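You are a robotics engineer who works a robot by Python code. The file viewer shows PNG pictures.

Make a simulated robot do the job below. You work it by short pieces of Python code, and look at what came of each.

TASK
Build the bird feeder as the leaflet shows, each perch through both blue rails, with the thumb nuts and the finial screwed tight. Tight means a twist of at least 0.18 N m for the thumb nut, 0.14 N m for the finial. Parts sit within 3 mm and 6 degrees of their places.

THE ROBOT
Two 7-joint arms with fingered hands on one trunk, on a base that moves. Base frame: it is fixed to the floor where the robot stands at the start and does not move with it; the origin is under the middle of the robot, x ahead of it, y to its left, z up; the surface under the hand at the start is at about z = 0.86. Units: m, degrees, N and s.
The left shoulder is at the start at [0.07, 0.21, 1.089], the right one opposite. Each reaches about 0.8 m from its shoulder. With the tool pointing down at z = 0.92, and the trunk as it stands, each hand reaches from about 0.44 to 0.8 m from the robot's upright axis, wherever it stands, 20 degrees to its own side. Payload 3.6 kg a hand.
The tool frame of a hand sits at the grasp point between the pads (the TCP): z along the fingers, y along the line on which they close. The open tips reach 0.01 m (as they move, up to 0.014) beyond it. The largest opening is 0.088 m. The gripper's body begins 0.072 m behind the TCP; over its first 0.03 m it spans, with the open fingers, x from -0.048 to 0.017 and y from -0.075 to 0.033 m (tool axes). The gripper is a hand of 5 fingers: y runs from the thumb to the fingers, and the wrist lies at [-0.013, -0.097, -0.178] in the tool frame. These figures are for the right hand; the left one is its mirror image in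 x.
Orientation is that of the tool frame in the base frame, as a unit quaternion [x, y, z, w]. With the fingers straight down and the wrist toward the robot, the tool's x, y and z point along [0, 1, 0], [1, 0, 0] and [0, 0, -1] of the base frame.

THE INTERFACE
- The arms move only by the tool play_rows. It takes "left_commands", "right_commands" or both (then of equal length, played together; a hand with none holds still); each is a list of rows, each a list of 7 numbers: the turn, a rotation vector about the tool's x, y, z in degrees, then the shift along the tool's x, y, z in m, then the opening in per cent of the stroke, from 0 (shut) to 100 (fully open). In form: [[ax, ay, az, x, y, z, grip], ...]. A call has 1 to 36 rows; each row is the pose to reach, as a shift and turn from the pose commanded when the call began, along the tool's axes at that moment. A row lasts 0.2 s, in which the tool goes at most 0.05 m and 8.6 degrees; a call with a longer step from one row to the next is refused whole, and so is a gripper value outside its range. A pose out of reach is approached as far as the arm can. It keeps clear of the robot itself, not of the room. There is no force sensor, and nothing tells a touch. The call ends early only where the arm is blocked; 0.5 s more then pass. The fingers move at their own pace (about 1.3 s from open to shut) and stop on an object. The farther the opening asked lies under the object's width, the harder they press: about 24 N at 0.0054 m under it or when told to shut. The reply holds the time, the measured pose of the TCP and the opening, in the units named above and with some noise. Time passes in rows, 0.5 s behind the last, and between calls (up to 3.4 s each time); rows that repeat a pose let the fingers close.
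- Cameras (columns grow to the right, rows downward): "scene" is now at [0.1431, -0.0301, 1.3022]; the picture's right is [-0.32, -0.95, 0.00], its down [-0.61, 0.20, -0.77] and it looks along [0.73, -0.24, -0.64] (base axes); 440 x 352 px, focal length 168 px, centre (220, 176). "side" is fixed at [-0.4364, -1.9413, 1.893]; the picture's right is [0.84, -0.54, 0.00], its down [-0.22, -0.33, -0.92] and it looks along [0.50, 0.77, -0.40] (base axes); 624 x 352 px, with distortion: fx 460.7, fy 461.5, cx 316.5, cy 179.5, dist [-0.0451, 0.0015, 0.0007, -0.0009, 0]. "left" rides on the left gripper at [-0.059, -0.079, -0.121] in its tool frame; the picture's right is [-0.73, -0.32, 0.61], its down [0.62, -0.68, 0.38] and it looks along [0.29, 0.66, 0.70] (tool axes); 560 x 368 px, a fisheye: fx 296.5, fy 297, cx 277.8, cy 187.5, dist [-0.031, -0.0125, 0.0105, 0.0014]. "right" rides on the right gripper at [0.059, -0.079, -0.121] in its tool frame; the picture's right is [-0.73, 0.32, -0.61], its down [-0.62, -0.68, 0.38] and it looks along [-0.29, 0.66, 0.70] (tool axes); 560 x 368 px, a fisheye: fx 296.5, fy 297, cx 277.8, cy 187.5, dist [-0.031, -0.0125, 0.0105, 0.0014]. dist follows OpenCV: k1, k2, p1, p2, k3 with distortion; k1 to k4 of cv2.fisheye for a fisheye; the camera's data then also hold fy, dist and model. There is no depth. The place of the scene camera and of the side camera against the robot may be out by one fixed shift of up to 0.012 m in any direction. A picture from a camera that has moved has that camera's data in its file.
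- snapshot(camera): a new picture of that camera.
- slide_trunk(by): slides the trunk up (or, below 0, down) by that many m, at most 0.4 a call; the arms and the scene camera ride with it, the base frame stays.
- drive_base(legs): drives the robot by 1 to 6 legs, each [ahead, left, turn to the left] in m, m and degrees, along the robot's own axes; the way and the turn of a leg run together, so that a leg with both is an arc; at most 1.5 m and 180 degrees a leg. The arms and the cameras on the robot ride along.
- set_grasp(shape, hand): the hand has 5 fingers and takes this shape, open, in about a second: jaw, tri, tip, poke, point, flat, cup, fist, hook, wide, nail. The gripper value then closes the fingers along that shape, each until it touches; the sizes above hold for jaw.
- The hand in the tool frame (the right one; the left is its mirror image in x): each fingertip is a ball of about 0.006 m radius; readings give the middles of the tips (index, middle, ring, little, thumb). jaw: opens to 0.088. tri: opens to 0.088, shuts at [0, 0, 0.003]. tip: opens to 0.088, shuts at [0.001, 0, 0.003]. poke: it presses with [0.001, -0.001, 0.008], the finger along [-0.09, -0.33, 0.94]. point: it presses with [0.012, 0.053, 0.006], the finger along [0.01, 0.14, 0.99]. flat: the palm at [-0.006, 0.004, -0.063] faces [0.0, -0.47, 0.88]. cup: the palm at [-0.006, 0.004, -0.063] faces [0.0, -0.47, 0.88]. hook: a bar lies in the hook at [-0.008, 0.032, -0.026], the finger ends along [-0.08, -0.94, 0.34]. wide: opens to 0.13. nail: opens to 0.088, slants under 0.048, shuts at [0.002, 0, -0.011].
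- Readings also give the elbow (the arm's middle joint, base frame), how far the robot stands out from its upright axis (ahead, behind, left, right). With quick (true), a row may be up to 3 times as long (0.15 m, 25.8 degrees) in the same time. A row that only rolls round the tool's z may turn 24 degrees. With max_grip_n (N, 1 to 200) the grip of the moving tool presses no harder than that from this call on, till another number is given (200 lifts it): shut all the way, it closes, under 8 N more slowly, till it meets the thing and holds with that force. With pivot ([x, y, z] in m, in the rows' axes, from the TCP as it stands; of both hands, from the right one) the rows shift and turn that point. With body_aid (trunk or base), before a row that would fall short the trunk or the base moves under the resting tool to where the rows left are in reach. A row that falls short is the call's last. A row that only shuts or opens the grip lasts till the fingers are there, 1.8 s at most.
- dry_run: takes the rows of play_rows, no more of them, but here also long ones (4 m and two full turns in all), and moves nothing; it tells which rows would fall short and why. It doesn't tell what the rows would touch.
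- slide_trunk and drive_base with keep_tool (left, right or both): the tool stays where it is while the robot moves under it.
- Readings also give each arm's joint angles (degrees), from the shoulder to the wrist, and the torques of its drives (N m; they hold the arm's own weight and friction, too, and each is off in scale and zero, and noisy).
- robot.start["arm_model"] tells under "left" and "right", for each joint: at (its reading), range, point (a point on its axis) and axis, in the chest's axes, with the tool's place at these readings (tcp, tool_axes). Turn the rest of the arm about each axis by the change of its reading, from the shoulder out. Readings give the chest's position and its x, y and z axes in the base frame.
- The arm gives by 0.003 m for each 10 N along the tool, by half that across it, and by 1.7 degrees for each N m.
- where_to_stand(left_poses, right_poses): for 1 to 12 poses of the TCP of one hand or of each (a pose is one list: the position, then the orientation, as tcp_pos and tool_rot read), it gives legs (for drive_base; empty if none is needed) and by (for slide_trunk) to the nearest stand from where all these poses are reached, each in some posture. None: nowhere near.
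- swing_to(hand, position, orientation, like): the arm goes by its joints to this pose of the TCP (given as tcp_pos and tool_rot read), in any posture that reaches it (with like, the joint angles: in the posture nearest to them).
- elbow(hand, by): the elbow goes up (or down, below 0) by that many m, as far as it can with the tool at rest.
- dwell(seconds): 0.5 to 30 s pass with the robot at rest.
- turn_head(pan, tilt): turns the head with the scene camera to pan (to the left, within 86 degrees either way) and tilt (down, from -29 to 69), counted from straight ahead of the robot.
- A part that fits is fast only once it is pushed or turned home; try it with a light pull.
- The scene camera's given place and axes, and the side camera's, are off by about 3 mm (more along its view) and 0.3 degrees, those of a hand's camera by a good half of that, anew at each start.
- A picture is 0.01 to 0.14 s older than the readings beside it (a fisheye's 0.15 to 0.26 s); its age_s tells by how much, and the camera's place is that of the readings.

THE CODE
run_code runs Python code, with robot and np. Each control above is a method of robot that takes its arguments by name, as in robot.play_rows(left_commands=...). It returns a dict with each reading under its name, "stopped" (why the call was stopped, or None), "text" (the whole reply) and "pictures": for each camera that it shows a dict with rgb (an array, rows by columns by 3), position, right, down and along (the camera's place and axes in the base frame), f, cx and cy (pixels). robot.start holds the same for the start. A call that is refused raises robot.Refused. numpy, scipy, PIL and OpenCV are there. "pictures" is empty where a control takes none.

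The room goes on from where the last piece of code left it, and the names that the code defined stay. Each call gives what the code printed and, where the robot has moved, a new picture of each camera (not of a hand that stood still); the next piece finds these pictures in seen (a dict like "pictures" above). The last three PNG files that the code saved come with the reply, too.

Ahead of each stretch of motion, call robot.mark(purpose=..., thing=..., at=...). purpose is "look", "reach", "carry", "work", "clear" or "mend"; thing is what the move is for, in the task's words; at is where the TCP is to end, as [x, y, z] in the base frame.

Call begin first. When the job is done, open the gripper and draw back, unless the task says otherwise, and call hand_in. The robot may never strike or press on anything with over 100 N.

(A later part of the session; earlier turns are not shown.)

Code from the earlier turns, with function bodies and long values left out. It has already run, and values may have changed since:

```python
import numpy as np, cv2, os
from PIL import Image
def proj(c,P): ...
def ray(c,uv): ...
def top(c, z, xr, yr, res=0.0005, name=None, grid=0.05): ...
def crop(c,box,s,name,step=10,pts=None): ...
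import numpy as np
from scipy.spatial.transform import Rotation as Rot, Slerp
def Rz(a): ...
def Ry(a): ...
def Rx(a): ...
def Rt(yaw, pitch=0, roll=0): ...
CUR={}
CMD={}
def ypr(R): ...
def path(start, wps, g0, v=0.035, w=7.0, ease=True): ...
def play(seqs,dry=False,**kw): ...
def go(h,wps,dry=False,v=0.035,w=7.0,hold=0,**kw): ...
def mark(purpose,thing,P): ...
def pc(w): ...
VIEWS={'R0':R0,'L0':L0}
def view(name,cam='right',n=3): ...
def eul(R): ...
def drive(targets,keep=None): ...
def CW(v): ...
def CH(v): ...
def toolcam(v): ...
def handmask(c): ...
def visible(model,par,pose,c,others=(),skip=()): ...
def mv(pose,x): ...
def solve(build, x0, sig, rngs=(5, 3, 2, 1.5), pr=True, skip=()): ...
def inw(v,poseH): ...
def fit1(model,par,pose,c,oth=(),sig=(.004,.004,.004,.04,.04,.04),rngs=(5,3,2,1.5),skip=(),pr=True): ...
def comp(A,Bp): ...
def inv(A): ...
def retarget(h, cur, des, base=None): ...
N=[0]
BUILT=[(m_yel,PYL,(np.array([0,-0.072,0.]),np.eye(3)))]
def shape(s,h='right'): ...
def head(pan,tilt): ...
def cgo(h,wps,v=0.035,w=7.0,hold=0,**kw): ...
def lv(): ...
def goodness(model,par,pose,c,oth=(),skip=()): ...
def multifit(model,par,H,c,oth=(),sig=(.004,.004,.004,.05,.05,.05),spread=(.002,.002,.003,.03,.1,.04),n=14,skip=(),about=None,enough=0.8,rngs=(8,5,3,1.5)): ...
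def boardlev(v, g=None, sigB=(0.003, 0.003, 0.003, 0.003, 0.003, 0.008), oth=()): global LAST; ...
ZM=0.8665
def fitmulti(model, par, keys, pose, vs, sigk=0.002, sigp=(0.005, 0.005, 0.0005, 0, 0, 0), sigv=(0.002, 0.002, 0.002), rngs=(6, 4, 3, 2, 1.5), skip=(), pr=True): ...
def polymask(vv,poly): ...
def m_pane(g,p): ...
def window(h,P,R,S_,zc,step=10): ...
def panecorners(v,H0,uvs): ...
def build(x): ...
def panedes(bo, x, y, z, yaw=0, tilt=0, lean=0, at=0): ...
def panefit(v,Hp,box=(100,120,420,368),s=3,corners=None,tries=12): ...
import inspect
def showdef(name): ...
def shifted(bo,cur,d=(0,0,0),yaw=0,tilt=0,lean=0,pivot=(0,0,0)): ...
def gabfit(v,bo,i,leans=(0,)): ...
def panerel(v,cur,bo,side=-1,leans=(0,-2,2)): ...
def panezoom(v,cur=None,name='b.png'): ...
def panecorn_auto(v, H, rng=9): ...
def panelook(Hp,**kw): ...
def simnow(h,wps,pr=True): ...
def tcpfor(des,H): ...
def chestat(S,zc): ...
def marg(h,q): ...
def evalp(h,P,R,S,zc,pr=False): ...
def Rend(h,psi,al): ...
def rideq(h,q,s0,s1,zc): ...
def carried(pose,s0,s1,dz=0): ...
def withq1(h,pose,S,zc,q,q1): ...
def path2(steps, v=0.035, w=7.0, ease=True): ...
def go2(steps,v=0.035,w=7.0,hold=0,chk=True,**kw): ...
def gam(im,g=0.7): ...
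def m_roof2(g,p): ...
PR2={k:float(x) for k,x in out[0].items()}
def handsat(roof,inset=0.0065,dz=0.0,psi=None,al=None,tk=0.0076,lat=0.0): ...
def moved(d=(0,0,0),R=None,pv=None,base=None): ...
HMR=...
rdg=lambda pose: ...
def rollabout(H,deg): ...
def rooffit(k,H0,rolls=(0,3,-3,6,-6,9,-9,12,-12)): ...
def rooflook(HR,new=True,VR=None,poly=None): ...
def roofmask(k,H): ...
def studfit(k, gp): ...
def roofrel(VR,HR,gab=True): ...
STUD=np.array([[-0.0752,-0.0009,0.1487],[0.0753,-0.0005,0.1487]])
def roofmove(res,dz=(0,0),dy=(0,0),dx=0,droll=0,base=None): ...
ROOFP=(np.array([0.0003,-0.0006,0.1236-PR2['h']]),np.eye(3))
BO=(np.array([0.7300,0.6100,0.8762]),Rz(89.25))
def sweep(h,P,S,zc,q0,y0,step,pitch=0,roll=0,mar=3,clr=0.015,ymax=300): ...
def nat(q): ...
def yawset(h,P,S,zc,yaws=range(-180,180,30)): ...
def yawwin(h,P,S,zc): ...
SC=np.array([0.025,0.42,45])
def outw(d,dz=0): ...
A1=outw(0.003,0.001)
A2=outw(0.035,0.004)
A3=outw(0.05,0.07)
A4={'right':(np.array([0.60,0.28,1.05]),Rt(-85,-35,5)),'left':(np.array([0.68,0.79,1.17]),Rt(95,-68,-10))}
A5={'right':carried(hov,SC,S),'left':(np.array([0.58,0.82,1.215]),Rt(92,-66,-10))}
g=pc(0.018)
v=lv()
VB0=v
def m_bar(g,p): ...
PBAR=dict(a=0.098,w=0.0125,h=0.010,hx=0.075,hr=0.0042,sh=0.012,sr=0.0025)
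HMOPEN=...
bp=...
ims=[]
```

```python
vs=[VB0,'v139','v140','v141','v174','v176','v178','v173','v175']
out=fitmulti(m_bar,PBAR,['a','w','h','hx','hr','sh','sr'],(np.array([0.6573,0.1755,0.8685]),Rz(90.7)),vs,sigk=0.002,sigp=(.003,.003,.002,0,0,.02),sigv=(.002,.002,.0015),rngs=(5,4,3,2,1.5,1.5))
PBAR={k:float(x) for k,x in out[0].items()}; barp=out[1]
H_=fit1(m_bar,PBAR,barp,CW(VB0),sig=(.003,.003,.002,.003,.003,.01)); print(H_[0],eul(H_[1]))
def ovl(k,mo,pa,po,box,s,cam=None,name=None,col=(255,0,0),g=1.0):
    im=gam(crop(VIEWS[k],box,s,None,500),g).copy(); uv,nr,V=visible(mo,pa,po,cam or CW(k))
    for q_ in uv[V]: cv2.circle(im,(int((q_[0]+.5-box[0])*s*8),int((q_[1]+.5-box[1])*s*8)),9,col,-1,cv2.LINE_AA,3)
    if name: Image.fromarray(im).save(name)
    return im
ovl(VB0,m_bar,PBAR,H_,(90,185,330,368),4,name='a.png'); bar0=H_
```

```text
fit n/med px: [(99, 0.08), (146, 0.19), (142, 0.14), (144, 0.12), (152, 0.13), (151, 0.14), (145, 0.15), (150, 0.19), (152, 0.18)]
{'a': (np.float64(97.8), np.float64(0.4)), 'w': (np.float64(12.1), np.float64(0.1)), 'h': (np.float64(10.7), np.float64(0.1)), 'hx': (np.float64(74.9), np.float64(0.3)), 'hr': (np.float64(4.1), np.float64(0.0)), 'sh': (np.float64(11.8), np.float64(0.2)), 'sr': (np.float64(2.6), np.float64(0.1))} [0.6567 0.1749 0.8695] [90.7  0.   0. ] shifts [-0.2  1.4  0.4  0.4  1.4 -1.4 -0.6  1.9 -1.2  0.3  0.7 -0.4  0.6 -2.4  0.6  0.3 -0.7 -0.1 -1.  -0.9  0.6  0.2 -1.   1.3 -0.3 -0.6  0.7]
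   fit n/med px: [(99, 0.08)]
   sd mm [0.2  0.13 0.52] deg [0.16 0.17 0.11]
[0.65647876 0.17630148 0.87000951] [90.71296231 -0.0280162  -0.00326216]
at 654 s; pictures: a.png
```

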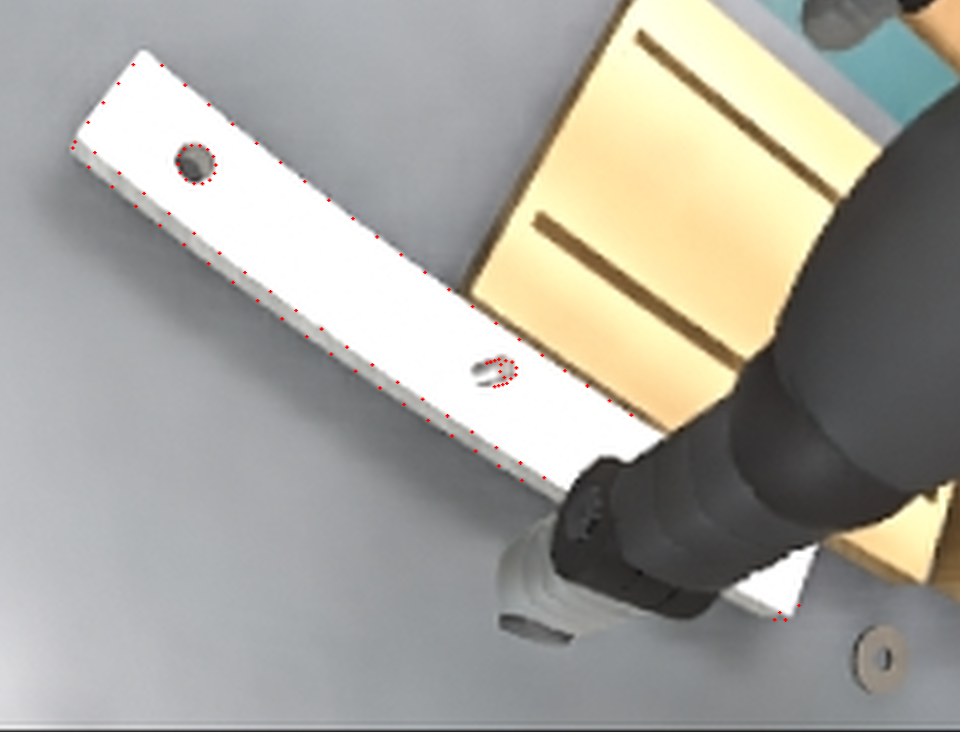

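```python
a=crop(VIEWS[VB0],(195,245,235,285),10,None,10); b=crop(VIEWS['v140'],(115,230,155,270),10,None,10); c=crop(VIEWS['v178'],(410,90,450,130),10,None,10)
Image.fromarray(np.concatenate([a,b,c],1)).save('a.png')
top(CW('v178'),0.879,(0.62,0.80),(0.02,0.30),0.0003,'b.png')
```

```text
at 654 s; pictures: a.png, b.png
```

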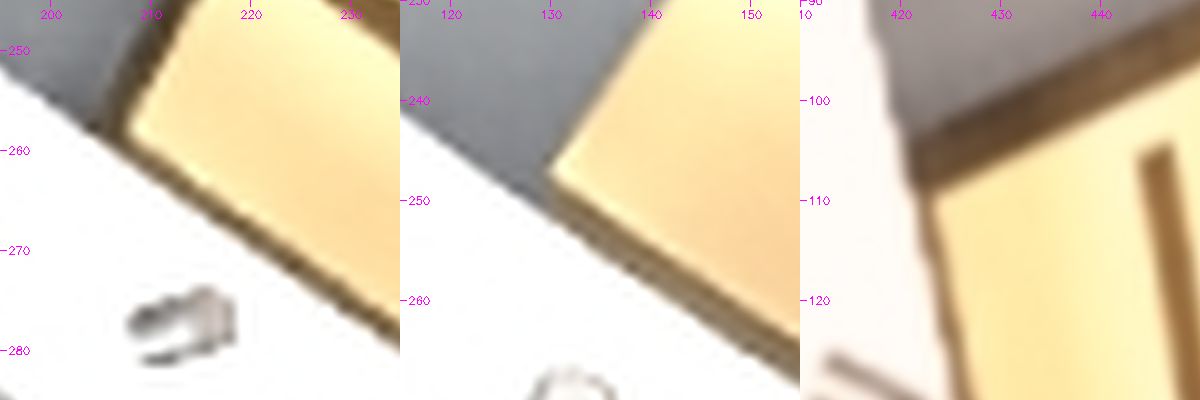

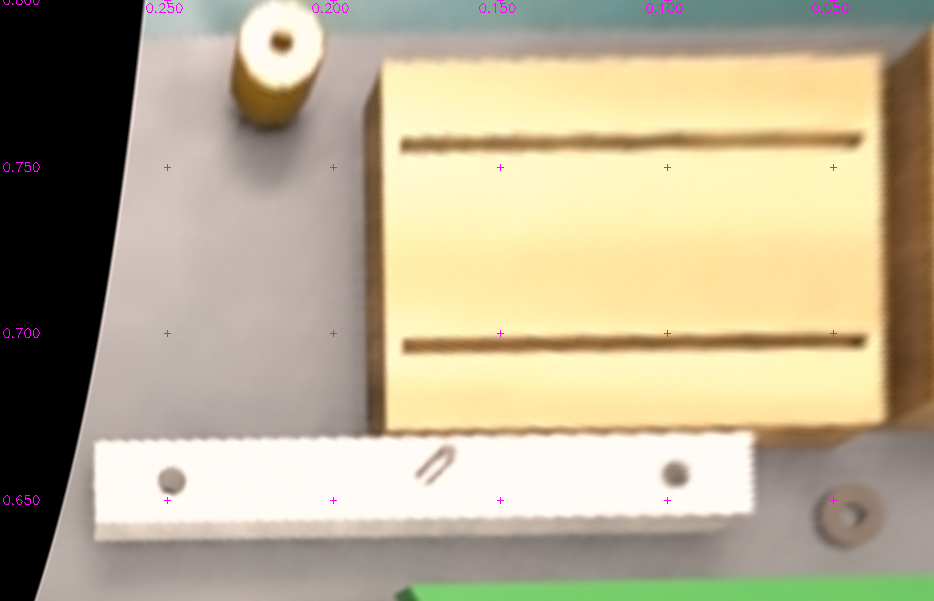

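```python
def bargrasp(b,dz=0): return (b[0]+b[1]@[0.032,0.0,PBAR['h']-0.0008+dz],Rt(eul(b[1])[0]-90,0,-3))
g=pc(0.040); Pg,Rg=bargrasp(bar0); print(Pg)
o=simnow('right',[(Pg+[0,0,0.022],Rg,g),(Pg,Rg,g)])
mark('reach','ridge bar',Pg)
r=cgo('right',[(Pg+[0,0,0.022],Rg,g,0.02)],hold=4)
N[0]+=1; v=lv(); view(v,'right',4)
HM40=[(228,280),(236,268),(256,266),(284,262),(292,235),(266,228),(262,200),(300,155),(345,122),(560,120),(560,368),(420,368),(420,340),(385,300),(372,283),(345,292),(322,310),(296,320),(276,314),(262,314),(236,304)]
polymask(v,HM40)
H_,gd=multifit(m_bar,PBAR,bar0,CW(v),sig=(.003,.003,.002,.003,.003,.01),spread=(.001,.001,.001,.001,.001,.005),n=4,enough=0.9,rngs=(5,3,2,1.5)); print(H_[0],eul(H_[1]),gd)
ovl(v,m_bar,PBAR,H_,(130,170,400,368),3,name='a.png'); bar1=H_
print('tips in bar',[(inv(bar1)[0]+inv(bar1)[1]@(toolcam(v)[0]+toolcam(v)[1]@np.array(t)))*1000 for t in np.array(VIEWS[v]['tips'])[[0,1,4]]])
```

```text
[0.65608007 0.20829415 0.87994116]
     [0.656 0.208 0.902] [ 1.  0. -3.] [  79.   95. -135.   97.   11.  -32.  111.] [12, 0.121, 'table', 0.0001]
     [0.656 0.208 0.88 ] [ 1.  0. -3.] [  78.   90. -140.   93.    4.  -30.  123.] [7, 0.099, 'table', 0.0]
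right P [0.6555 0.2073 0.902 ] ypr [ 1.    0.34 -2.81] err mm [-0.6 -1.   0.1] open 0.0392 
   q [75.6, 96.1, -132.0, 98.1, 7.9, -31.1, 113.5] tq [3.04, 3.53, 3.62, -0.27, -0.17, -0.15, 0.08] elbow [0.437 0.094 1.326] clear {}
   stand [ 0.028  0.417 45.2  ] chest z 1.3407 t 656.2
[0.65602993 0.17646991 0.86890659] [90.76613394 -0.0513754   0.01738307] 0.9901960784313726
tips in bar [array([ 39.6195963 , -26.66224054,  28.2088095 ]), array([ 25.89706861, -27.22751147,  30.08036032]), array([32.56395112, 25.80811714, 30.52169439])]
at 656 s; pictures: scene, right, side, a.png
```

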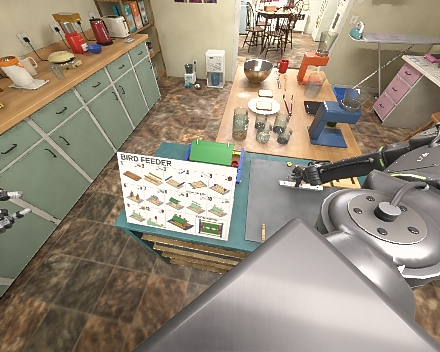

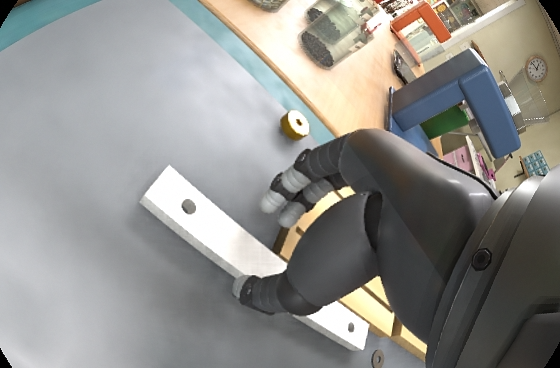

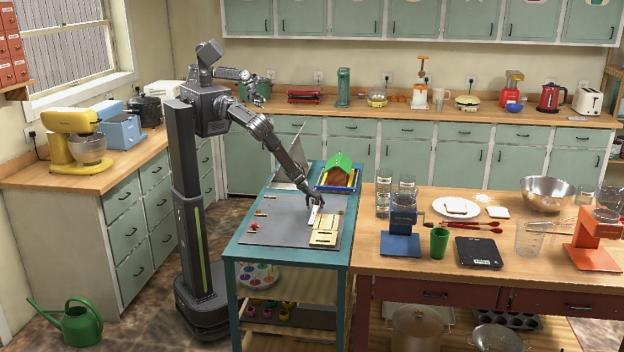

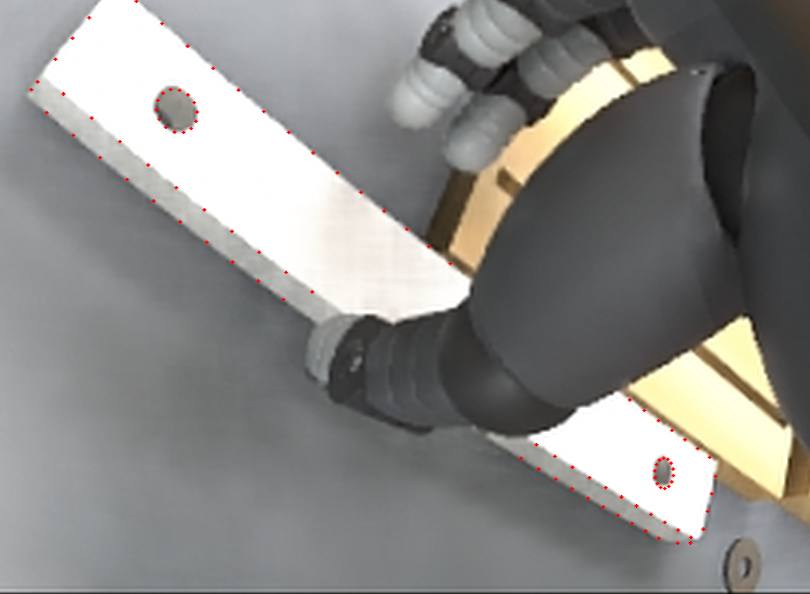

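```python
P0,R0_=CMD['right']; Pc=P0+[-0.0004,-0.002,-0.0218]; Rc=Rt(0.6,-0.3,-0.5)
s=path(CMD['right'],[(Pc,Rc,g,0.007)],g); s=s+[s[-1]]+[(Pc,Rc,0)]*4
r=play({'right':s},max_grip_n=12)
print(CUR['right_fingertips'])
mark('carry','ridge bar',[0.73,0.64,1.01])
r=go('right',[(Pc+[-0.002,0.002,0.035],Rc,0,0.008)],hold=3)
HMB=[(236,268),(244,258),(262,256),(284,254),(292,235),(262,232),(258,210),(300,155),(345,122),(560,120),(560,368),(420,368),(420,340),(385,300),(372,283),(345,292),(322,304),(298,310),(280,302),(266,302),(240,292)]
def barlook(H0,world=None,poly=None):
    N[0]+=1; v=lv(); view(v,'right',4); polymask(v,poly or HMB); best=None
    for dy,dp in ((0,0),(2,0),(-2,0),(0,2),(0,-2),(4,0),(-4,0),(0,4),(0,-4),(3,3),(-3,3),(3,-3),(-3,-3)):
        R=Rot.from_rotvec(np.radians([0,dp,dy])).as_matrix()
        H,gd=multifit(m_bar,PBAR,(R@H0[0],R@H0[1]),CH(v),sig=(.002,.002,.002,.05,.05,.05),spread=(.0005,.0005,.0005,.03,.005,.005),about=np.zeros(3),n=2,enough=0.93,rngs=(5,3,2,1.5),skip=('stud','top'))
        if best is None or gd>best[1]: best=(H,gd)
        if gd>0.92: break
    H,gd=best; print(v,'bar in hand',(H[0]*1000).round(1),'x',H[1][:,0].round(3),'z',H[1][:,2].round(3),'good %.2f'%gd,'tips',(tipsb(v,H)*1000).round(1).tolist())
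    return v,H
def tipsb(v,H): return (np.array(VIEWS[v]['tips'])[[0,1,4]]-H[0])@H[1]
Hb=comp(inv((Pc,Rc)),bar1)
v,Hb=barlook(Hb); ovl(v,m_bar,PBAR,Hb,(130,120,420,368),3,cam=CH(v),name='a.png')
```

```text
right P [0.6561 0.2049 0.8796] ypr [ 0.58 -0.49 -0.53] err mm [ 0.4 -1.4 -0.5] open 0.0188 
   q [74.4, 91.6, -136.6, 92.9, -0.5, -27.1, 127.6] tq [3.27, 3.74, 2.54, -0.83, -0.12, -0.26, 0.11] elbow [0.451 0.11  1.318] clear {'table': 0.1}
   stand [ 0.028  0.417 45.2  ] chest z 1.3407 t 659.7
[[0.0072, 0.0139, 0.0037], [-0.0079, 0.0141, 0.0037], [-0.0208, -0.0058, -0.053], [-0.0294, -0.0055, -0.0569], [0.0001, -0.0167, 0.0019]]
right P [0.6525 0.2057 0.9145] ypr [ 0.58 -0.49 -0.53] err mm [-1.2 -2.6 -0.6] open 0.0188 
   q [71.6, 98.4, -126.8, 99.1, 9.8, -28.6, 111.9] tq [3.24, 4.49, 3.54, -0.47, -0.27, -0.09, 0.12] elbow [0.421 0.086 1.334] clear {}
   stand [ 0.028  0.417 45.2  ] chest z 1.3443 t 661.8
v195 bar in hand [-29.7  -2.1  10.6] x [ 0.999 -0.014 -0.041] z [-0.041 -0.004 -0.999] good 0.94 tips [[36.9, -16.6, 5.3], [21.8, -16.6, 5.9], [30.3, 14.1, 7.5]]
at 662 s; pictures: scene, right, side, a.png
```

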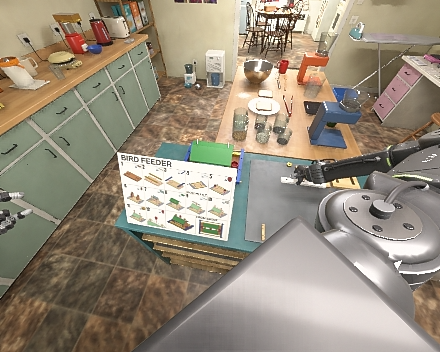

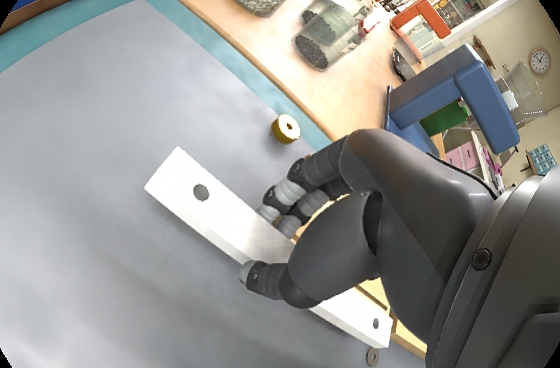

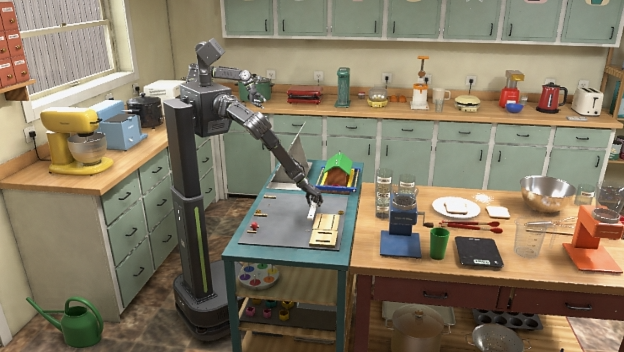

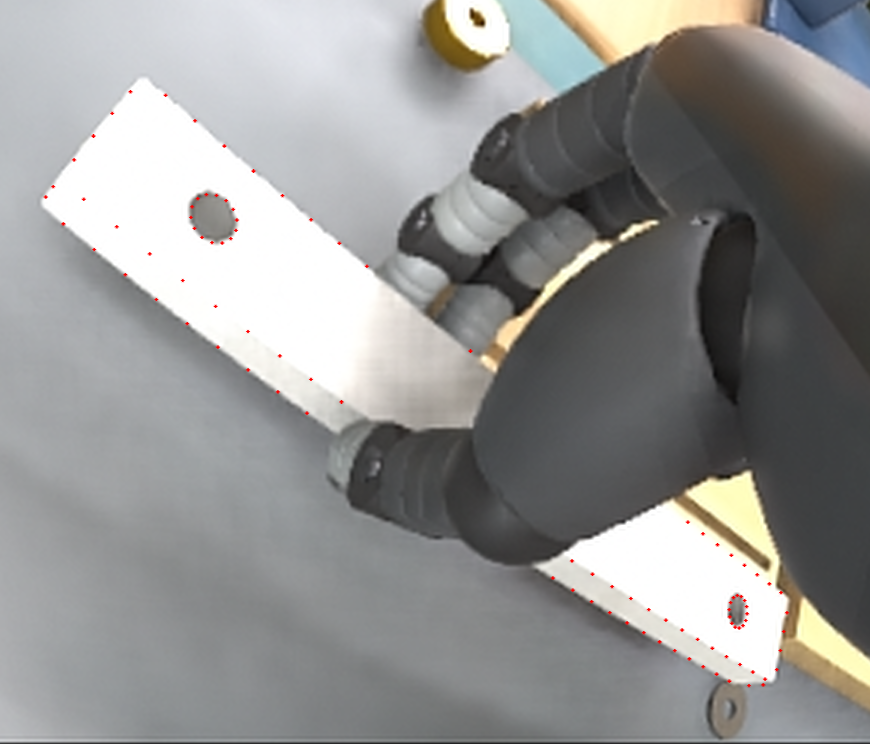

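```python
def bardes(b,z,x=0,y=-0.0005,yaw=0,tilt=0,lean=0): return comp(b,(np.array([x,y,z]),Rz(yaw)@Ry(tilt)@Rx(lean)))
tA=tcpfor(bardes(BO,0.164),Hb); print(tA[0],ypr(tA[1]))
wps=[(np.array([0.675,0.27,1.02]),tA[1],0,0.035),(np.array([0.722,0.42,1.062]),tA[1],0,0.04),(tA[0]+[0,-0.03,0.006],tA[1],0,0.035),(tA[0],tA[1],0,0.012)]
o=simnow('right',wps+[(tA[0]-[0,0,0.04],tA[1],0)])
r=cgo('right',wps,hold=4)
v,Hb=barlook(Hb); ovl(v,m_bar,PBAR,Hb,(110,100,420,368),3,cam=CH(v),name='a.png')
```

```text
[0.73347424 0.64001742 1.04955837] [-1.56219893 -0.23583042 -2.37673691]
     [0.675 0.27  1.02 ] [-2. -0. -2.] [  74.  102. -105.  111.   38.  -49.   83.] [27, 0.139, 'leaf', 0.0001]
     [0.722 0.42  1.062] [-2. -0. -2.] [ 80.  79. -98. 101.  46. -66.  82.] [15, 0.112, 'leaf', 0.0]
     [0.733 0.61  1.056] [-2. -0. -2.] [ 81.  45. -96.  72.  49. -72.  85.] [9, 0.117, 'leaf', 0.0]
     [0.733 0.64  1.05 ] [-2. -0. -2.] [ 80.  39. -96.  65.  50. -71.  84.] [9, 0.11, 'leaf', 0.0]
     [0.733 0.64  1.01 ] [-2. -0. -2.] [ 76.  36. -96.  60.  48. -67.  85.] [14, 0.084, 'leaf', 0.0]
right P [0.7334 0.6393 1.0486] ypr [-1.42 -0.24 -2.27] err mm [-0.1 -0.8 -1. ] open 0.0185 
   q [77.5, 41.2, -90.2, 69.2, 46.3, -74.0, 84.0] tq [15.57, 1.2, 5.05, 0.3, -0.51, 0.05, 0.2] elbow [0.525 0.367 1.288] clear {'leaf': 0.106}
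   stand [ 0.028  0.417 45.2  ] chest z 1.3416 t 666.7
v196 bar in hand [-29.7  -1.8  11.9] x [ 0.998 -0.013 -0.065] z [-0.065  0.027 -0.998] good 0.96 tips [[37.2, -16.0, 6.2], [22.1, -16.0, 7.2], [30.6, 14.7, 7.7]]
at 667 s; pictures: scene, right, side, a.png
```

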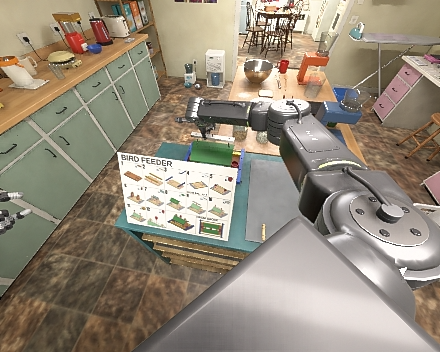

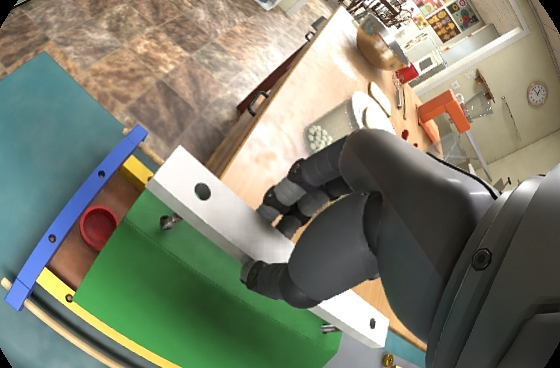

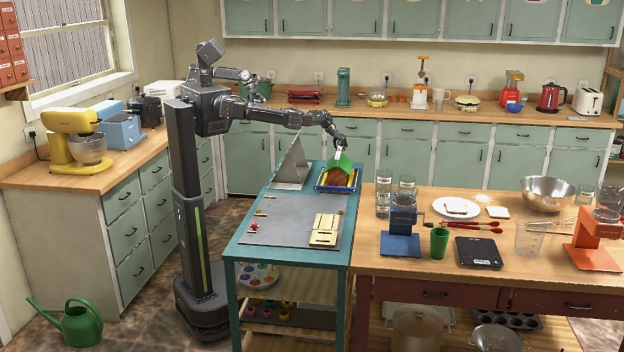

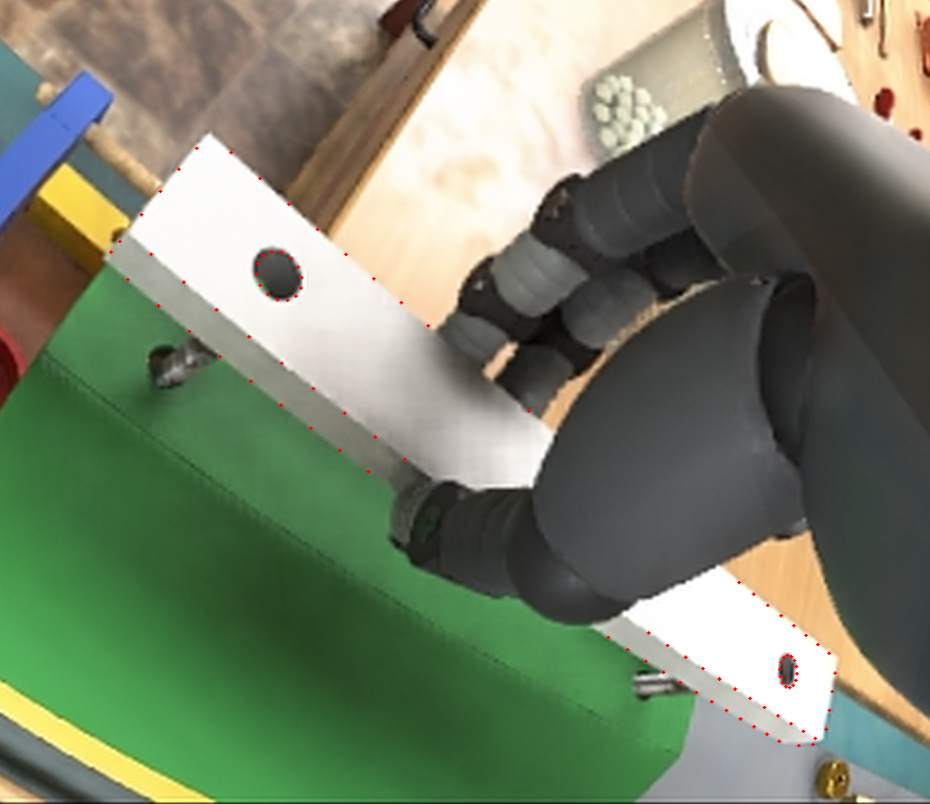

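```python
def quadmask(cam,quads,pose,dil=5):
    m=np.zeros((368,560),np.uint8); t=np.linspace(0,1,12)[:,None]
    for c in quads:
        c=[np.array(p,float) for p in c]; c=c+[c[0]]; X=np.concatenate([p+(q-p)*t for p,q in zip(c[:-1],c[1:])])
        uv=proj(cam,X@pose[1].T+pose[0]); cv2.fillPoly(m,[np.clip(uv,-2000,2000).round().astype(np.int32)],1)
    return cv2.dilate(m,np.ones((dil,dil),np.uint8))
def prism(a,prof): return [[(-a,*p),(a,*p),(a,*q),(-a,*q)] for p,q in zip(prof,prof[1:]+prof[:1])]
def roofquads():
    a,f,w,h,e=[PR2[x] for x in ('a','f','w','h','e')]; return prism(a,[(-w,0),(-w,e),(-f,h),(f,h),(w,e),(w,0),(f,h-PR2['tf']),(-f,h-PR2['tf'])])
def barquads(): return prism(PBAR['a'],[(-PBAR['w'],0),(-PBAR['w'],PBAR['h']),(PBAR['w'],PBAR['h']),(PBAR['w'],0)])
def m_stud(g,p):
    g.cur='sil'; g.sil((0,0,p['z0']),(0,0,p['z1']-0.001),p['r'],p.get('n',8)); g.cur='top'; g.circle((0,0,p['z1']),p['r']-0.0009,n=10)
def camm(v,*ms):
    c=CW(v); c=dict(c); m=VIEWS[v]['mask'].copy()
    for x in ms: m=np.maximum(m,x)
    c['mask']=m; return c
def feedfit(v,extra_=(),b0=None,z0=0.126,barrel=None,studs=True,name='b.png',box=(0,100,420,368),s=3,skip=('hole',)):
    b0=b0 or BO; c=CW(v); x=np.zeros(6)
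    for it,rngs in enumerate(((8,5,3),(3,2,1.5,1.5))):
        mroof=quadmask(c,roofquads(),comp(b0,ROOFP),9 if it==0 else 7); ex_=list(extra_)
        cS=camm(v,*ex_)
        if barrel is not None: ex_=ex_+[quadmask(c,barquads(),comp(b0,barrel),7)]
        cA=camm(v,*ex_); cB=camm(v,mroof,*ex_); SP=dict(z0=z0,z1=0.1487,r=0.003)
        def build(x):
            b=mv(b0,x[:6]); L=[(m_roof2,PR2,comp(b,(ROOFP[0]+[x[6],x[7],0],ROOFP[1])),cA,[])]
            L+=[(m,p,comp(b,po),cB,[]) for m,p,po in BUILT[:6]]
            if studs and it: L+=[(m_stud,SP,comp(b,(np.array([STUD[i,0]+x[8+2*i],STUD[i,1]+x[9+2*i],0]),np.eye(3))),cS,[]) for i in (0,1)]
            if barrel is not None: L+=[(m_bar,PBAR,comp(b,(barrel[0]+[x[12],x[13],0],barrel[1])),cS,[])]
            return L
        x,sd=solve(build,np.zeros(14),[.004,.004,.003,.004,.004,.01,.0004,.0004]+[.0005 if it else 0]*4+[.0004]*2,rngs,it==1,skip); L=build(x); b0=mv(b0,x[:6])
    tips=STUD.copy(); tips[:,:2]+=x[8:12].reshape(2,2)
    print('   feeder',b0[0].round(4),eul(b0[1]).round(2),'roof shift',(x[6:8]*1000).round(1),'studs',(tips[:,:2]*1000).round(1).tolist(),'bar',(x[12:]*1000).round(1))
    if name:
        im=gam(crop(VIEWS[v],box,s,None,500),0.8).copy()
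        for mo,pa,po,cc,o_ in L:
            uv,nr,V=visible(mo,pa,po,cc,(),skip)
            for q_ in uv[V]: cv2.circle(im,(int((q_[0]+.5-box[0])*s*8),int((q_[1]+.5-box[1])*s*8)),8,(255,0,255),-1,cv2.LINE_AA,3)
        Image.fromarray(im).save(name)
    return b0,tips
def barrel_(v,Hb,b0=None):
    b,tips=feedfit(v,[quadmask(CH(v),barquads(),Hb,5)],b0); cur=inw(v,Hb); rel=comp(inv(b),cur); out=[]
    for i,sx in ((0,-1),(1,1)):
        out.append(rel[0]+rel[1]@[sx*0.075,0,0]-tips[i]); print('   hole',sx,'from stud tip',(out[-1]*1000).round(2))
    print('   ypr',eul(rel[1]).round(2)); return b,cur,out
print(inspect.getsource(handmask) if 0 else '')
bo,cur,e_=barrel_(v,Hb)
```

```text
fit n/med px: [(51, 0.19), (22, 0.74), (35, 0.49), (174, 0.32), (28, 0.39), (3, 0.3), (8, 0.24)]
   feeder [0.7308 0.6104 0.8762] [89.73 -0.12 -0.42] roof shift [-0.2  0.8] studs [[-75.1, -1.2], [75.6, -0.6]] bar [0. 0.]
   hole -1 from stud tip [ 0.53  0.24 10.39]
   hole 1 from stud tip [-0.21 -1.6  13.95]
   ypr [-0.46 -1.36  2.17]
at 667 s; pictures: b.png
```

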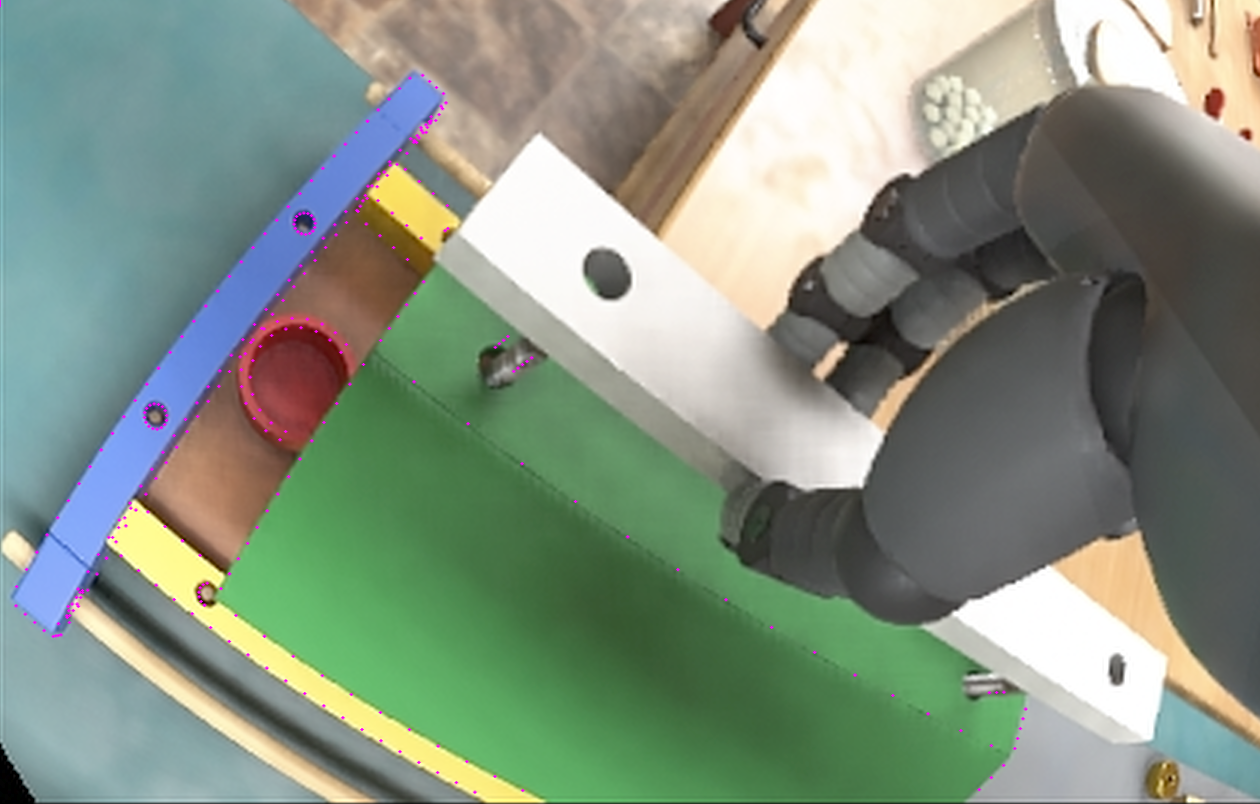

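```python
d1=shifted(bo,cur,(-0.0002,-0.0001,-0.005),0.55,0.3,-1.5,(-0.075,0,0)); d2=shifted(bo,cur,(-0.0002,-0.0001,-0.0098),0.55,0.3,-1.5,(-0.075,0,0))
t1=retarget('right',cur,d1); t2=retarget('right',cur,d2)
r=go('right',[(t1[0],t1[1],0,0.002),(t2[0],t2[1],0,0.002)],w=1,hold=4)
v,Hb=barlook(Hb); bo,cur,e_=barrel_(v,Hb,bo)
```

```text
right P [0.731  0.6393 1.0388] ypr [-0.88  0.99 -2.57] err mm [-1.3 -0.7 -0.5] open 0.018 
   q [76.4, 41.2, -90.7, 69.7, 44.4, -73.1, 85.1] tq [15.5, 1.08, 4.72, 0.33, -0.51, 0.09, 0.15] elbow [0.524 0.366 1.284] clear {'leaf': 0.097}
   stand [ 0.028  0.417 45.2  ] chest z 1.3416 t 669.2
v197 bar in hand [-30.2  -1.3  11.5] x [ 0.998 -0.033 -0.052] z [-0.051  0.03  -0.998] good 0.93 tips [[37.2, -16.3, 6.3], [22.1, -15.9, 7.1], [29.9, 14.6, 7.0]]
   fit n/med px: [(49, 0.21), (20, 1.03), (35, 0.59), (168, 0.26), (28, 0.37), (2, 0.19)]
   feeder [0.7306 0.6106 0.8759] [89.82 -0.4  -0.67] roof shift [0.  0.8] studs [[-75.1, -1.1], [75.3, -0.5]] bar [0. 0.]
   hole -1 from stud tip [-0.26 -2.23  2.14]
   hole 1 from stud tip [-0.71  0.66  2.54]
   ypr [ 1.34 -0.16  1.41]
at 669 s; pictures: scene, right, side, b.png
```

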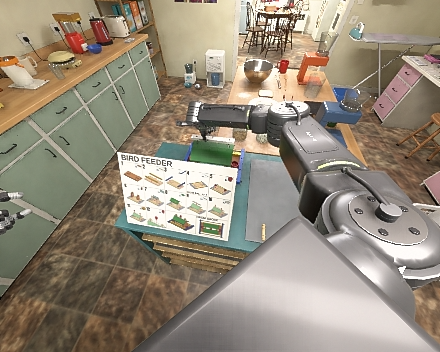

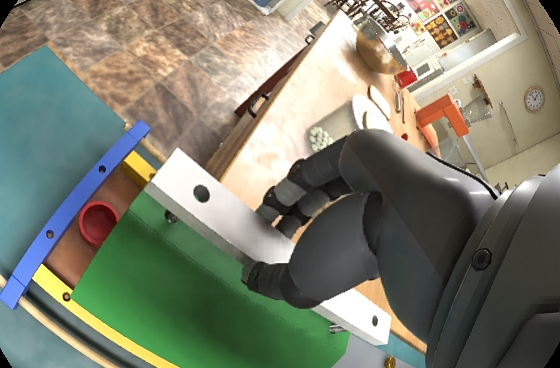

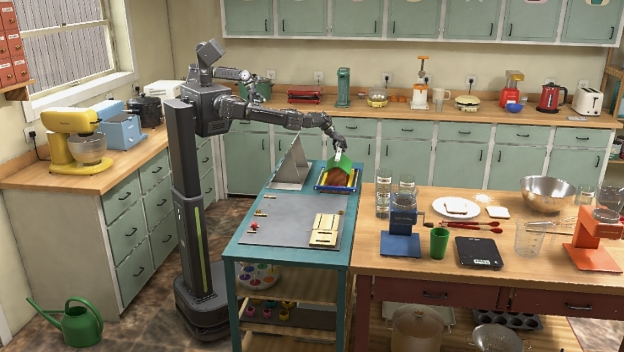

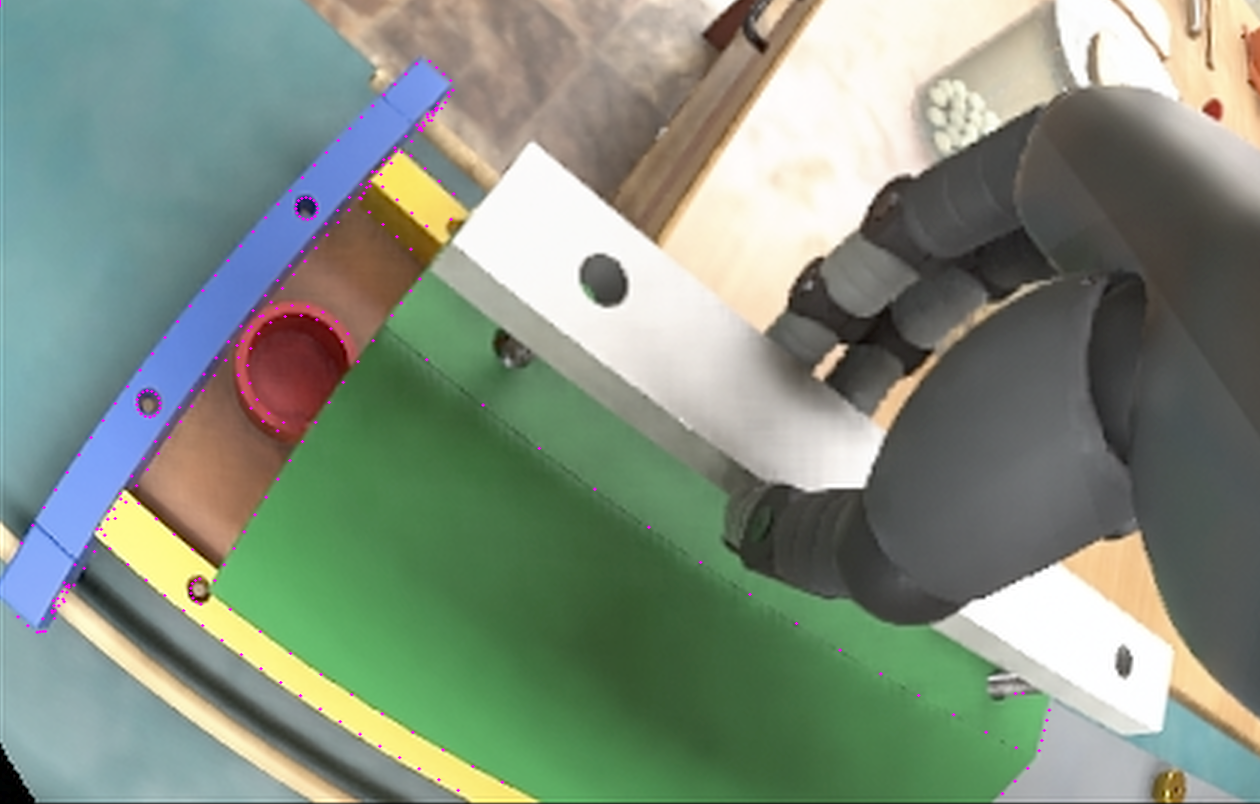

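```python
def sepfit(v,Hb=None):
    c=CW(v); ex_=[quadmask(CH(v),barquads(),Hb,5)] if Hb is not None else []
    m0=VIEWS[v]['mask'].copy(); VIEWS[v]['mask']=camm(v,quadmask(c,roofquads(),comp(bo,ROOFP),9),*ex_)['mask']
    b=boardlev(v); VIEWS[v]['mask']=m0
    cA=camm(v,*ex_); rf=fit1(m_roof2,PR2,comp(b,ROOFP),cA,sig=(.002,.002,.002,.02,.02,.02),rngs=(4,3,2,1.5),skip=('hole',))
    rr=comp(inv(b),rf); print('   roof ridge in board',(rdg(rr)*1000).round(1),eul(rr[1]).round(2),'good',goodness(m_roof2,PR2,rf,cA,[]))
    return b,rf
b_,rf=sepfit(v,Hb); b2_,rf2=sepfit('v196',Hb)
for k,h in (('v191','right'),('v192','left')):
    polymask(k,HMR if h=='right' else [(550.5-x,y) if x<500 else (0,y) for x,y in HMR]); sepfit(k)
Image.fromarray(gam(np.concatenate([crop(VIEWS[v],(150,195,200,245),10,None,10),crop(VIEWS[v],(315,303,365,353),10,None,10)],1),0.6)).save('a.png')
```

```text
board [0.7302 0.6108 0.8757] [89.63 -0.01 -0.08] good 0.89 n 219
   fit n/med px: [(48, 0.09)]
   sd mm [0.29 0.36 0.77] deg [0.42 0.55 0.2 ]
   roof ridge in board [ -0.7   1.  123.3] [ 0.02 -0.24  0.03] good 0.9552238805970149
   board [0.7305 0.6105 0.8754] [89.52 -0.   -0.07] good 0.93 n 224
   fit n/med px: [(52, 0.1)]
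   sd mm [0.26 0.35 0.75] deg [0.41 0.49 0.18]
   roof ridge in board [ -0.3   0.6 123.9] [-0.    0.08  0.15] good 0.813953488372093
   board [0.729  0.6116 0.8794] [89.23 -0.   -0.13] good 0.93 n 223
   fit n/med px: [(137, 0.14)]
   sd mm [0.1  0.53 0.42] deg [0.13 0.14 0.08]
   roof ridge in board [ -0.8  -0.6 124.5] [ 0.48 -0.1   0.01] good 0.891566265060241
   board [0.7285 0.61   0.8799] [89.28 -0.05  0.16] good 0.90 n 241
   fit n/med px: [(135, 0.13)]
   sd mm [0.09 0.51 0.41] deg [0.13 0.15 0.08]
   roof ridge in board [ -0.1  -0.3 124.1] [ 0.27 -0.06  0.02] good 0.9006211180124224
at 669 s; pictures: a.png
```

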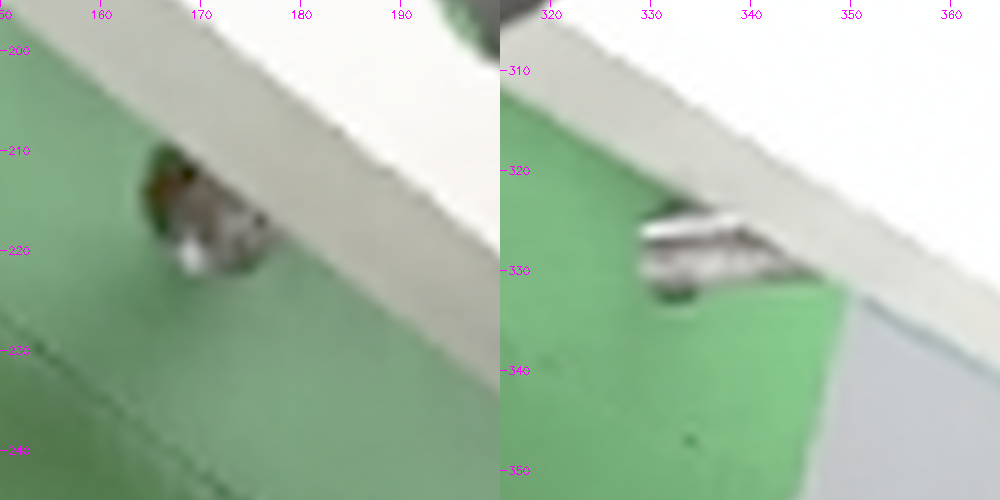

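```python
def onbz(v,b,uv,z):
    c=CW(v); d=np.ravel(ray(c,uv)); o=(c['position']-b[0])@b[1]; d=d@b[1]; return o+d*(z-o[2])/d[2]
rel=comp(inv(b_),inw(v,Hb))
for uv,sx in (((331.8,328.2),-1),((170.8,216.3),1)):
    print(sx,'stud foot',(onbz(v,b_,np.array(uv)-0.5,0.1238)*1000).round(1),'bar hole',((rel[0]+rel[1]@[sx*0.075,0,0])*1000).round(1))
ims=[]
for box,sx in (((150,195,200,245),1),((315,303,365,353),-1)):
    im=gam(crop(VIEWS[v],box,10,None,10),0.6).copy()
    for z,rr,col in ((0.1238,0.0042,(255,0,0)),(0.1238,0.003,(255,255,0)),(0.134,0.003,(0,0,255))):
        for t in np.linspace(0,6.28,24):
            p=np.array([STUD[(sx+1)//2,0]+rr*np.cos(t),STUD[(sx+1)//2,1]+rr*np.sin(t),z]); uv=np.ravel(proj(CW(v),b_[0]+b_[1]@p))
            cv2.circle(im,(int((uv[0]+.5-box[0])*10),int((uv[1]+.5-box[1])*10)),2,col,-1)
    ims.append(im)
Image.fromarray(np.concatenate(ims,1)).save('a.png')
```

```text
-1 stud foot [-73.    1.3 123.8] bar hole [-76.5  -2.4 150.5]
1 stud foot [ 74.6   1.6 123.8] bar hole [ 73.4   1.6 151.9]
at 669 s; pictures: a.png
```

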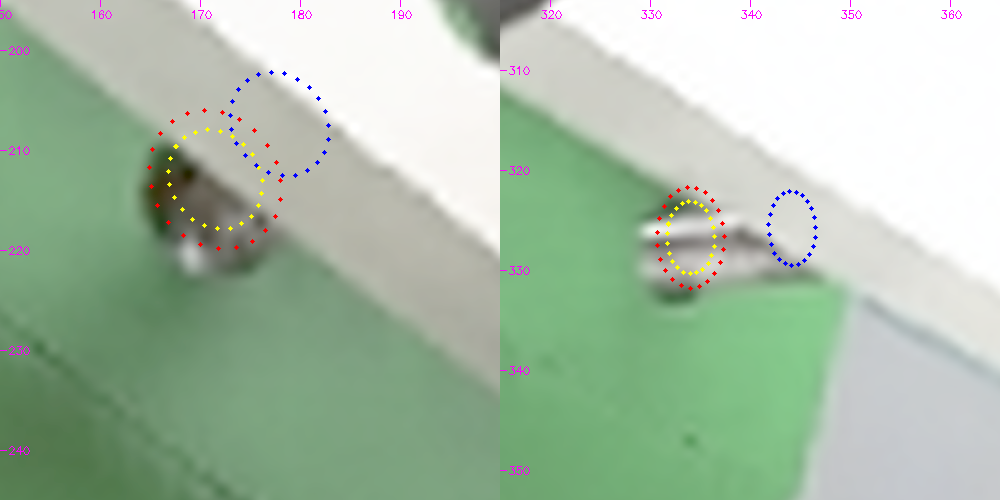

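```python
cur=inw(v,Hb); bo=b_
d1=shifted(bo,cur,(0.0012,0.0009,-0.0003),-1.25,0,-0.8); d2=shifted(bo,cur,(0.0012,0.0009,-0.0078),-1.25,0,-0.8)
t1=retarget('right',cur,d1); t2=retarget('right',cur,d2)
r=go('right',[(t1[0],t1[1],0,0.001),(t2[0],t2[1],0,0.0016)],w=0.6,hold=4)
v,Hb=barlook(Hb); b_,rf=sepfit(v,Hb); rel=comp(inv(b_),inw(v,Hb)); print([((rel[0]+rel[1]@[sx*0.075,0,0])*1000).round(1) for sx in (-1,1)],eul(rel[1]))
Image.fromarray(gam(np.concatenate([crop(VIEWS[v],(150,165,230,245),7,None,10),crop(VIEWS[v],(315,285,395,365),7,None,10)],1),0.8)).save('a.png')
```

```text
right P [0.7291 0.6399 1.0312] ypr [-2.24  1.76 -2.87] err mm [-2.8 -1.2 -0.3] open 0.0179 
   q [75.5, 40.0, -91.0, 68.8, 42.9, -73.8, 87.2] tq [16.17, 1.24, 4.78, 0.31, -0.49, 0.0, 0.16] elbow [0.524 0.371 1.279] clear {'leaf': 0.089, 'feeder': 0.118}
   stand [ 0.028  0.417 45.2  ] chest z 1.3416 t 672.1
v198 bar in hand [-29.5  -2.   13.3] x [ 0.994 -0.013 -0.104] z [-0.104  0.03  -0.994] good 0.91 tips [[37.3, -16.2, 6.2], [22.2, -16.1, 7.8], [30.5, 14.2, 7.8]]
   board [0.7313 0.6101 0.8765] [89.55 -0.03 -0.08] good 0.89 n 219
   fit n/med px: [(41, 0.1)]
   sd mm [0.29 0.37 0.87] deg [0.38 0.6  0.2 ]
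   roof ridge in board [ -1.3   1.4 123.6] [ 0.02 -0.25 -0.17] good 0.875
[array([-74.2,   3.6, 137.9]), array([ 75.6,   1.5, 146. ])] [-0.82908731 -3.09413874 -0.16872594]
at 672 s; pictures: scene, right, side, a.png
```

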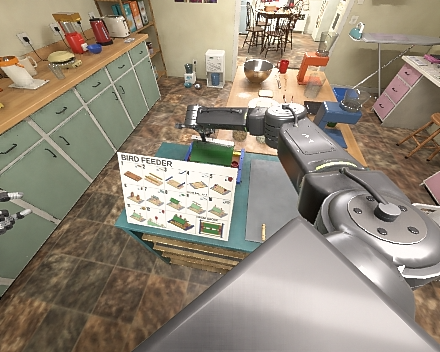

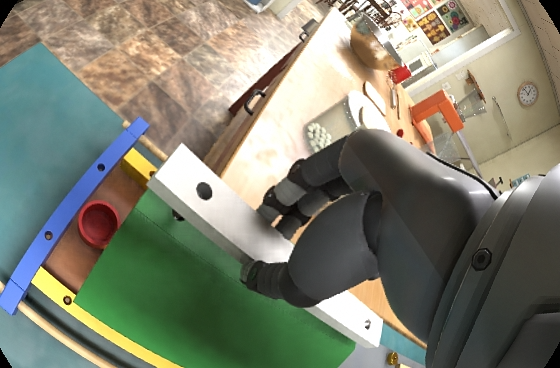

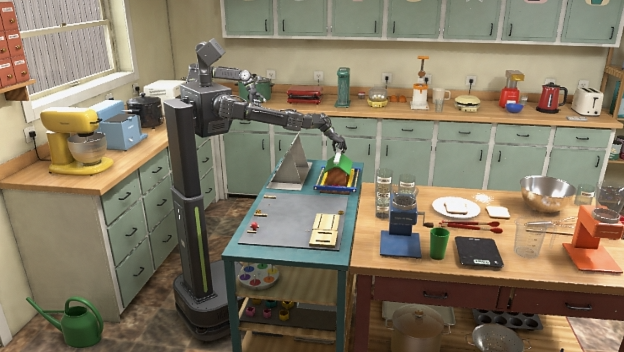

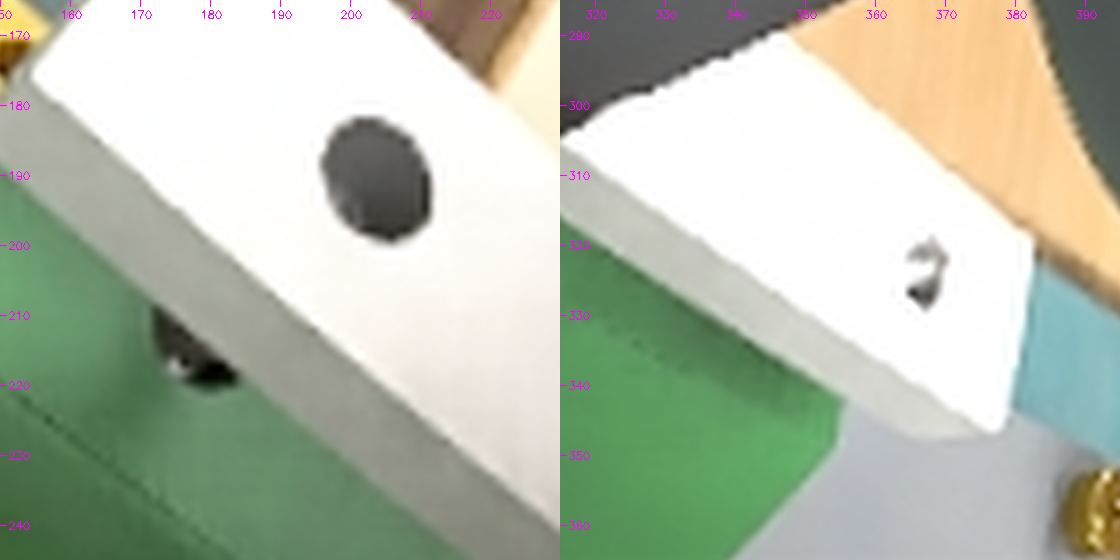

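```python
cur=inw(v,Hb); bo=b_
print((onbz(v,b_,np.array([178.6,213.8])-0.5,0.1238)*1000).round(1))
d1=shifted(bo,cur,(-0.0009,-0.0003,0),-0.3,0.3,0,(-0.075,0,0)); d2=shifted(bo,cur,(-0.0009,-0.0003,-0.001),-0.3,2.2,0,(-0.075,0,0))
t1=retarget('right',cur,d1); t2=retarget('right',cur,d2)
r=go('right',[(t1[0],t1[1],0,0.0006),(t2[0],t2[1],0,0.0012)],w=0.6,hold=4)
def barchk():
    global v,Hb,b_,rf,rel
    v,Hb=barlook(Hb); b_,rf=sepfit(v,Hb); rel=comp(inv(b_),inw(v,Hb)); print([((rel[0]+rel[1]@[sx*0.075,0,0])*1000).round(1) for sx in (-1,1)],eul(rel[1]))
    Image.fromarray(gam(np.concatenate([crop(VIEWS[v],(150,165,230,245),7,None,10),crop(VIEWS[v],(325,285,405,365),7,None,10)],1),0.8)).save('a.png')
barchk()
```

```text
[ 74.2   1.5 123.8]
right P [0.7314 0.6393 1.0257] ypr [-2.62  2.11 -5.01] err mm [-1.4 -1.4 -0.7] open 0.0179 
   q [75.4, 38.6, -91.4, 66.8, 42.7, -74.8, 86.3] tq [15.79, 1.37, 4.4, 0.13, -0.49, 0.03, 0.12] elbow [0.521 0.382 1.277] clear {'leaf': 0.087, 'feeder': 0.114}
   stand [ 0.028  0.417 45.2  ] chest z 1.3416 t 674.8
v199 bar in hand [-29.8  -1.4  13.4] x [ 0.994 -0.029 -0.107] z [-0.106  0.042 -0.993] good 0.88 tips [[37.3, -16.2, 6.4], [22.0, -17.0, 8.6], [29.5, 15.7, 7.4]]
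   board [0.7308 0.611  0.8756] [89.58 -0.01 -0.04] good 0.94 n 222
   fit n/med px: [(53, 0.16)]
   sd mm [0.22 0.22 0.56] deg [0.26 0.43 0.11]
   roof ridge in board [ -1.1   1.1 122.5] [-0.09  0.39 -0.23] good 0.8421052631578947
[array([-76.4,   0.9, 137.3]), array([ 73.6,   0.1, 140.4])] [-0.30810468 -1.16563805  0.30602971]
at 675 s; pictures: scene, right, side, a.png
```

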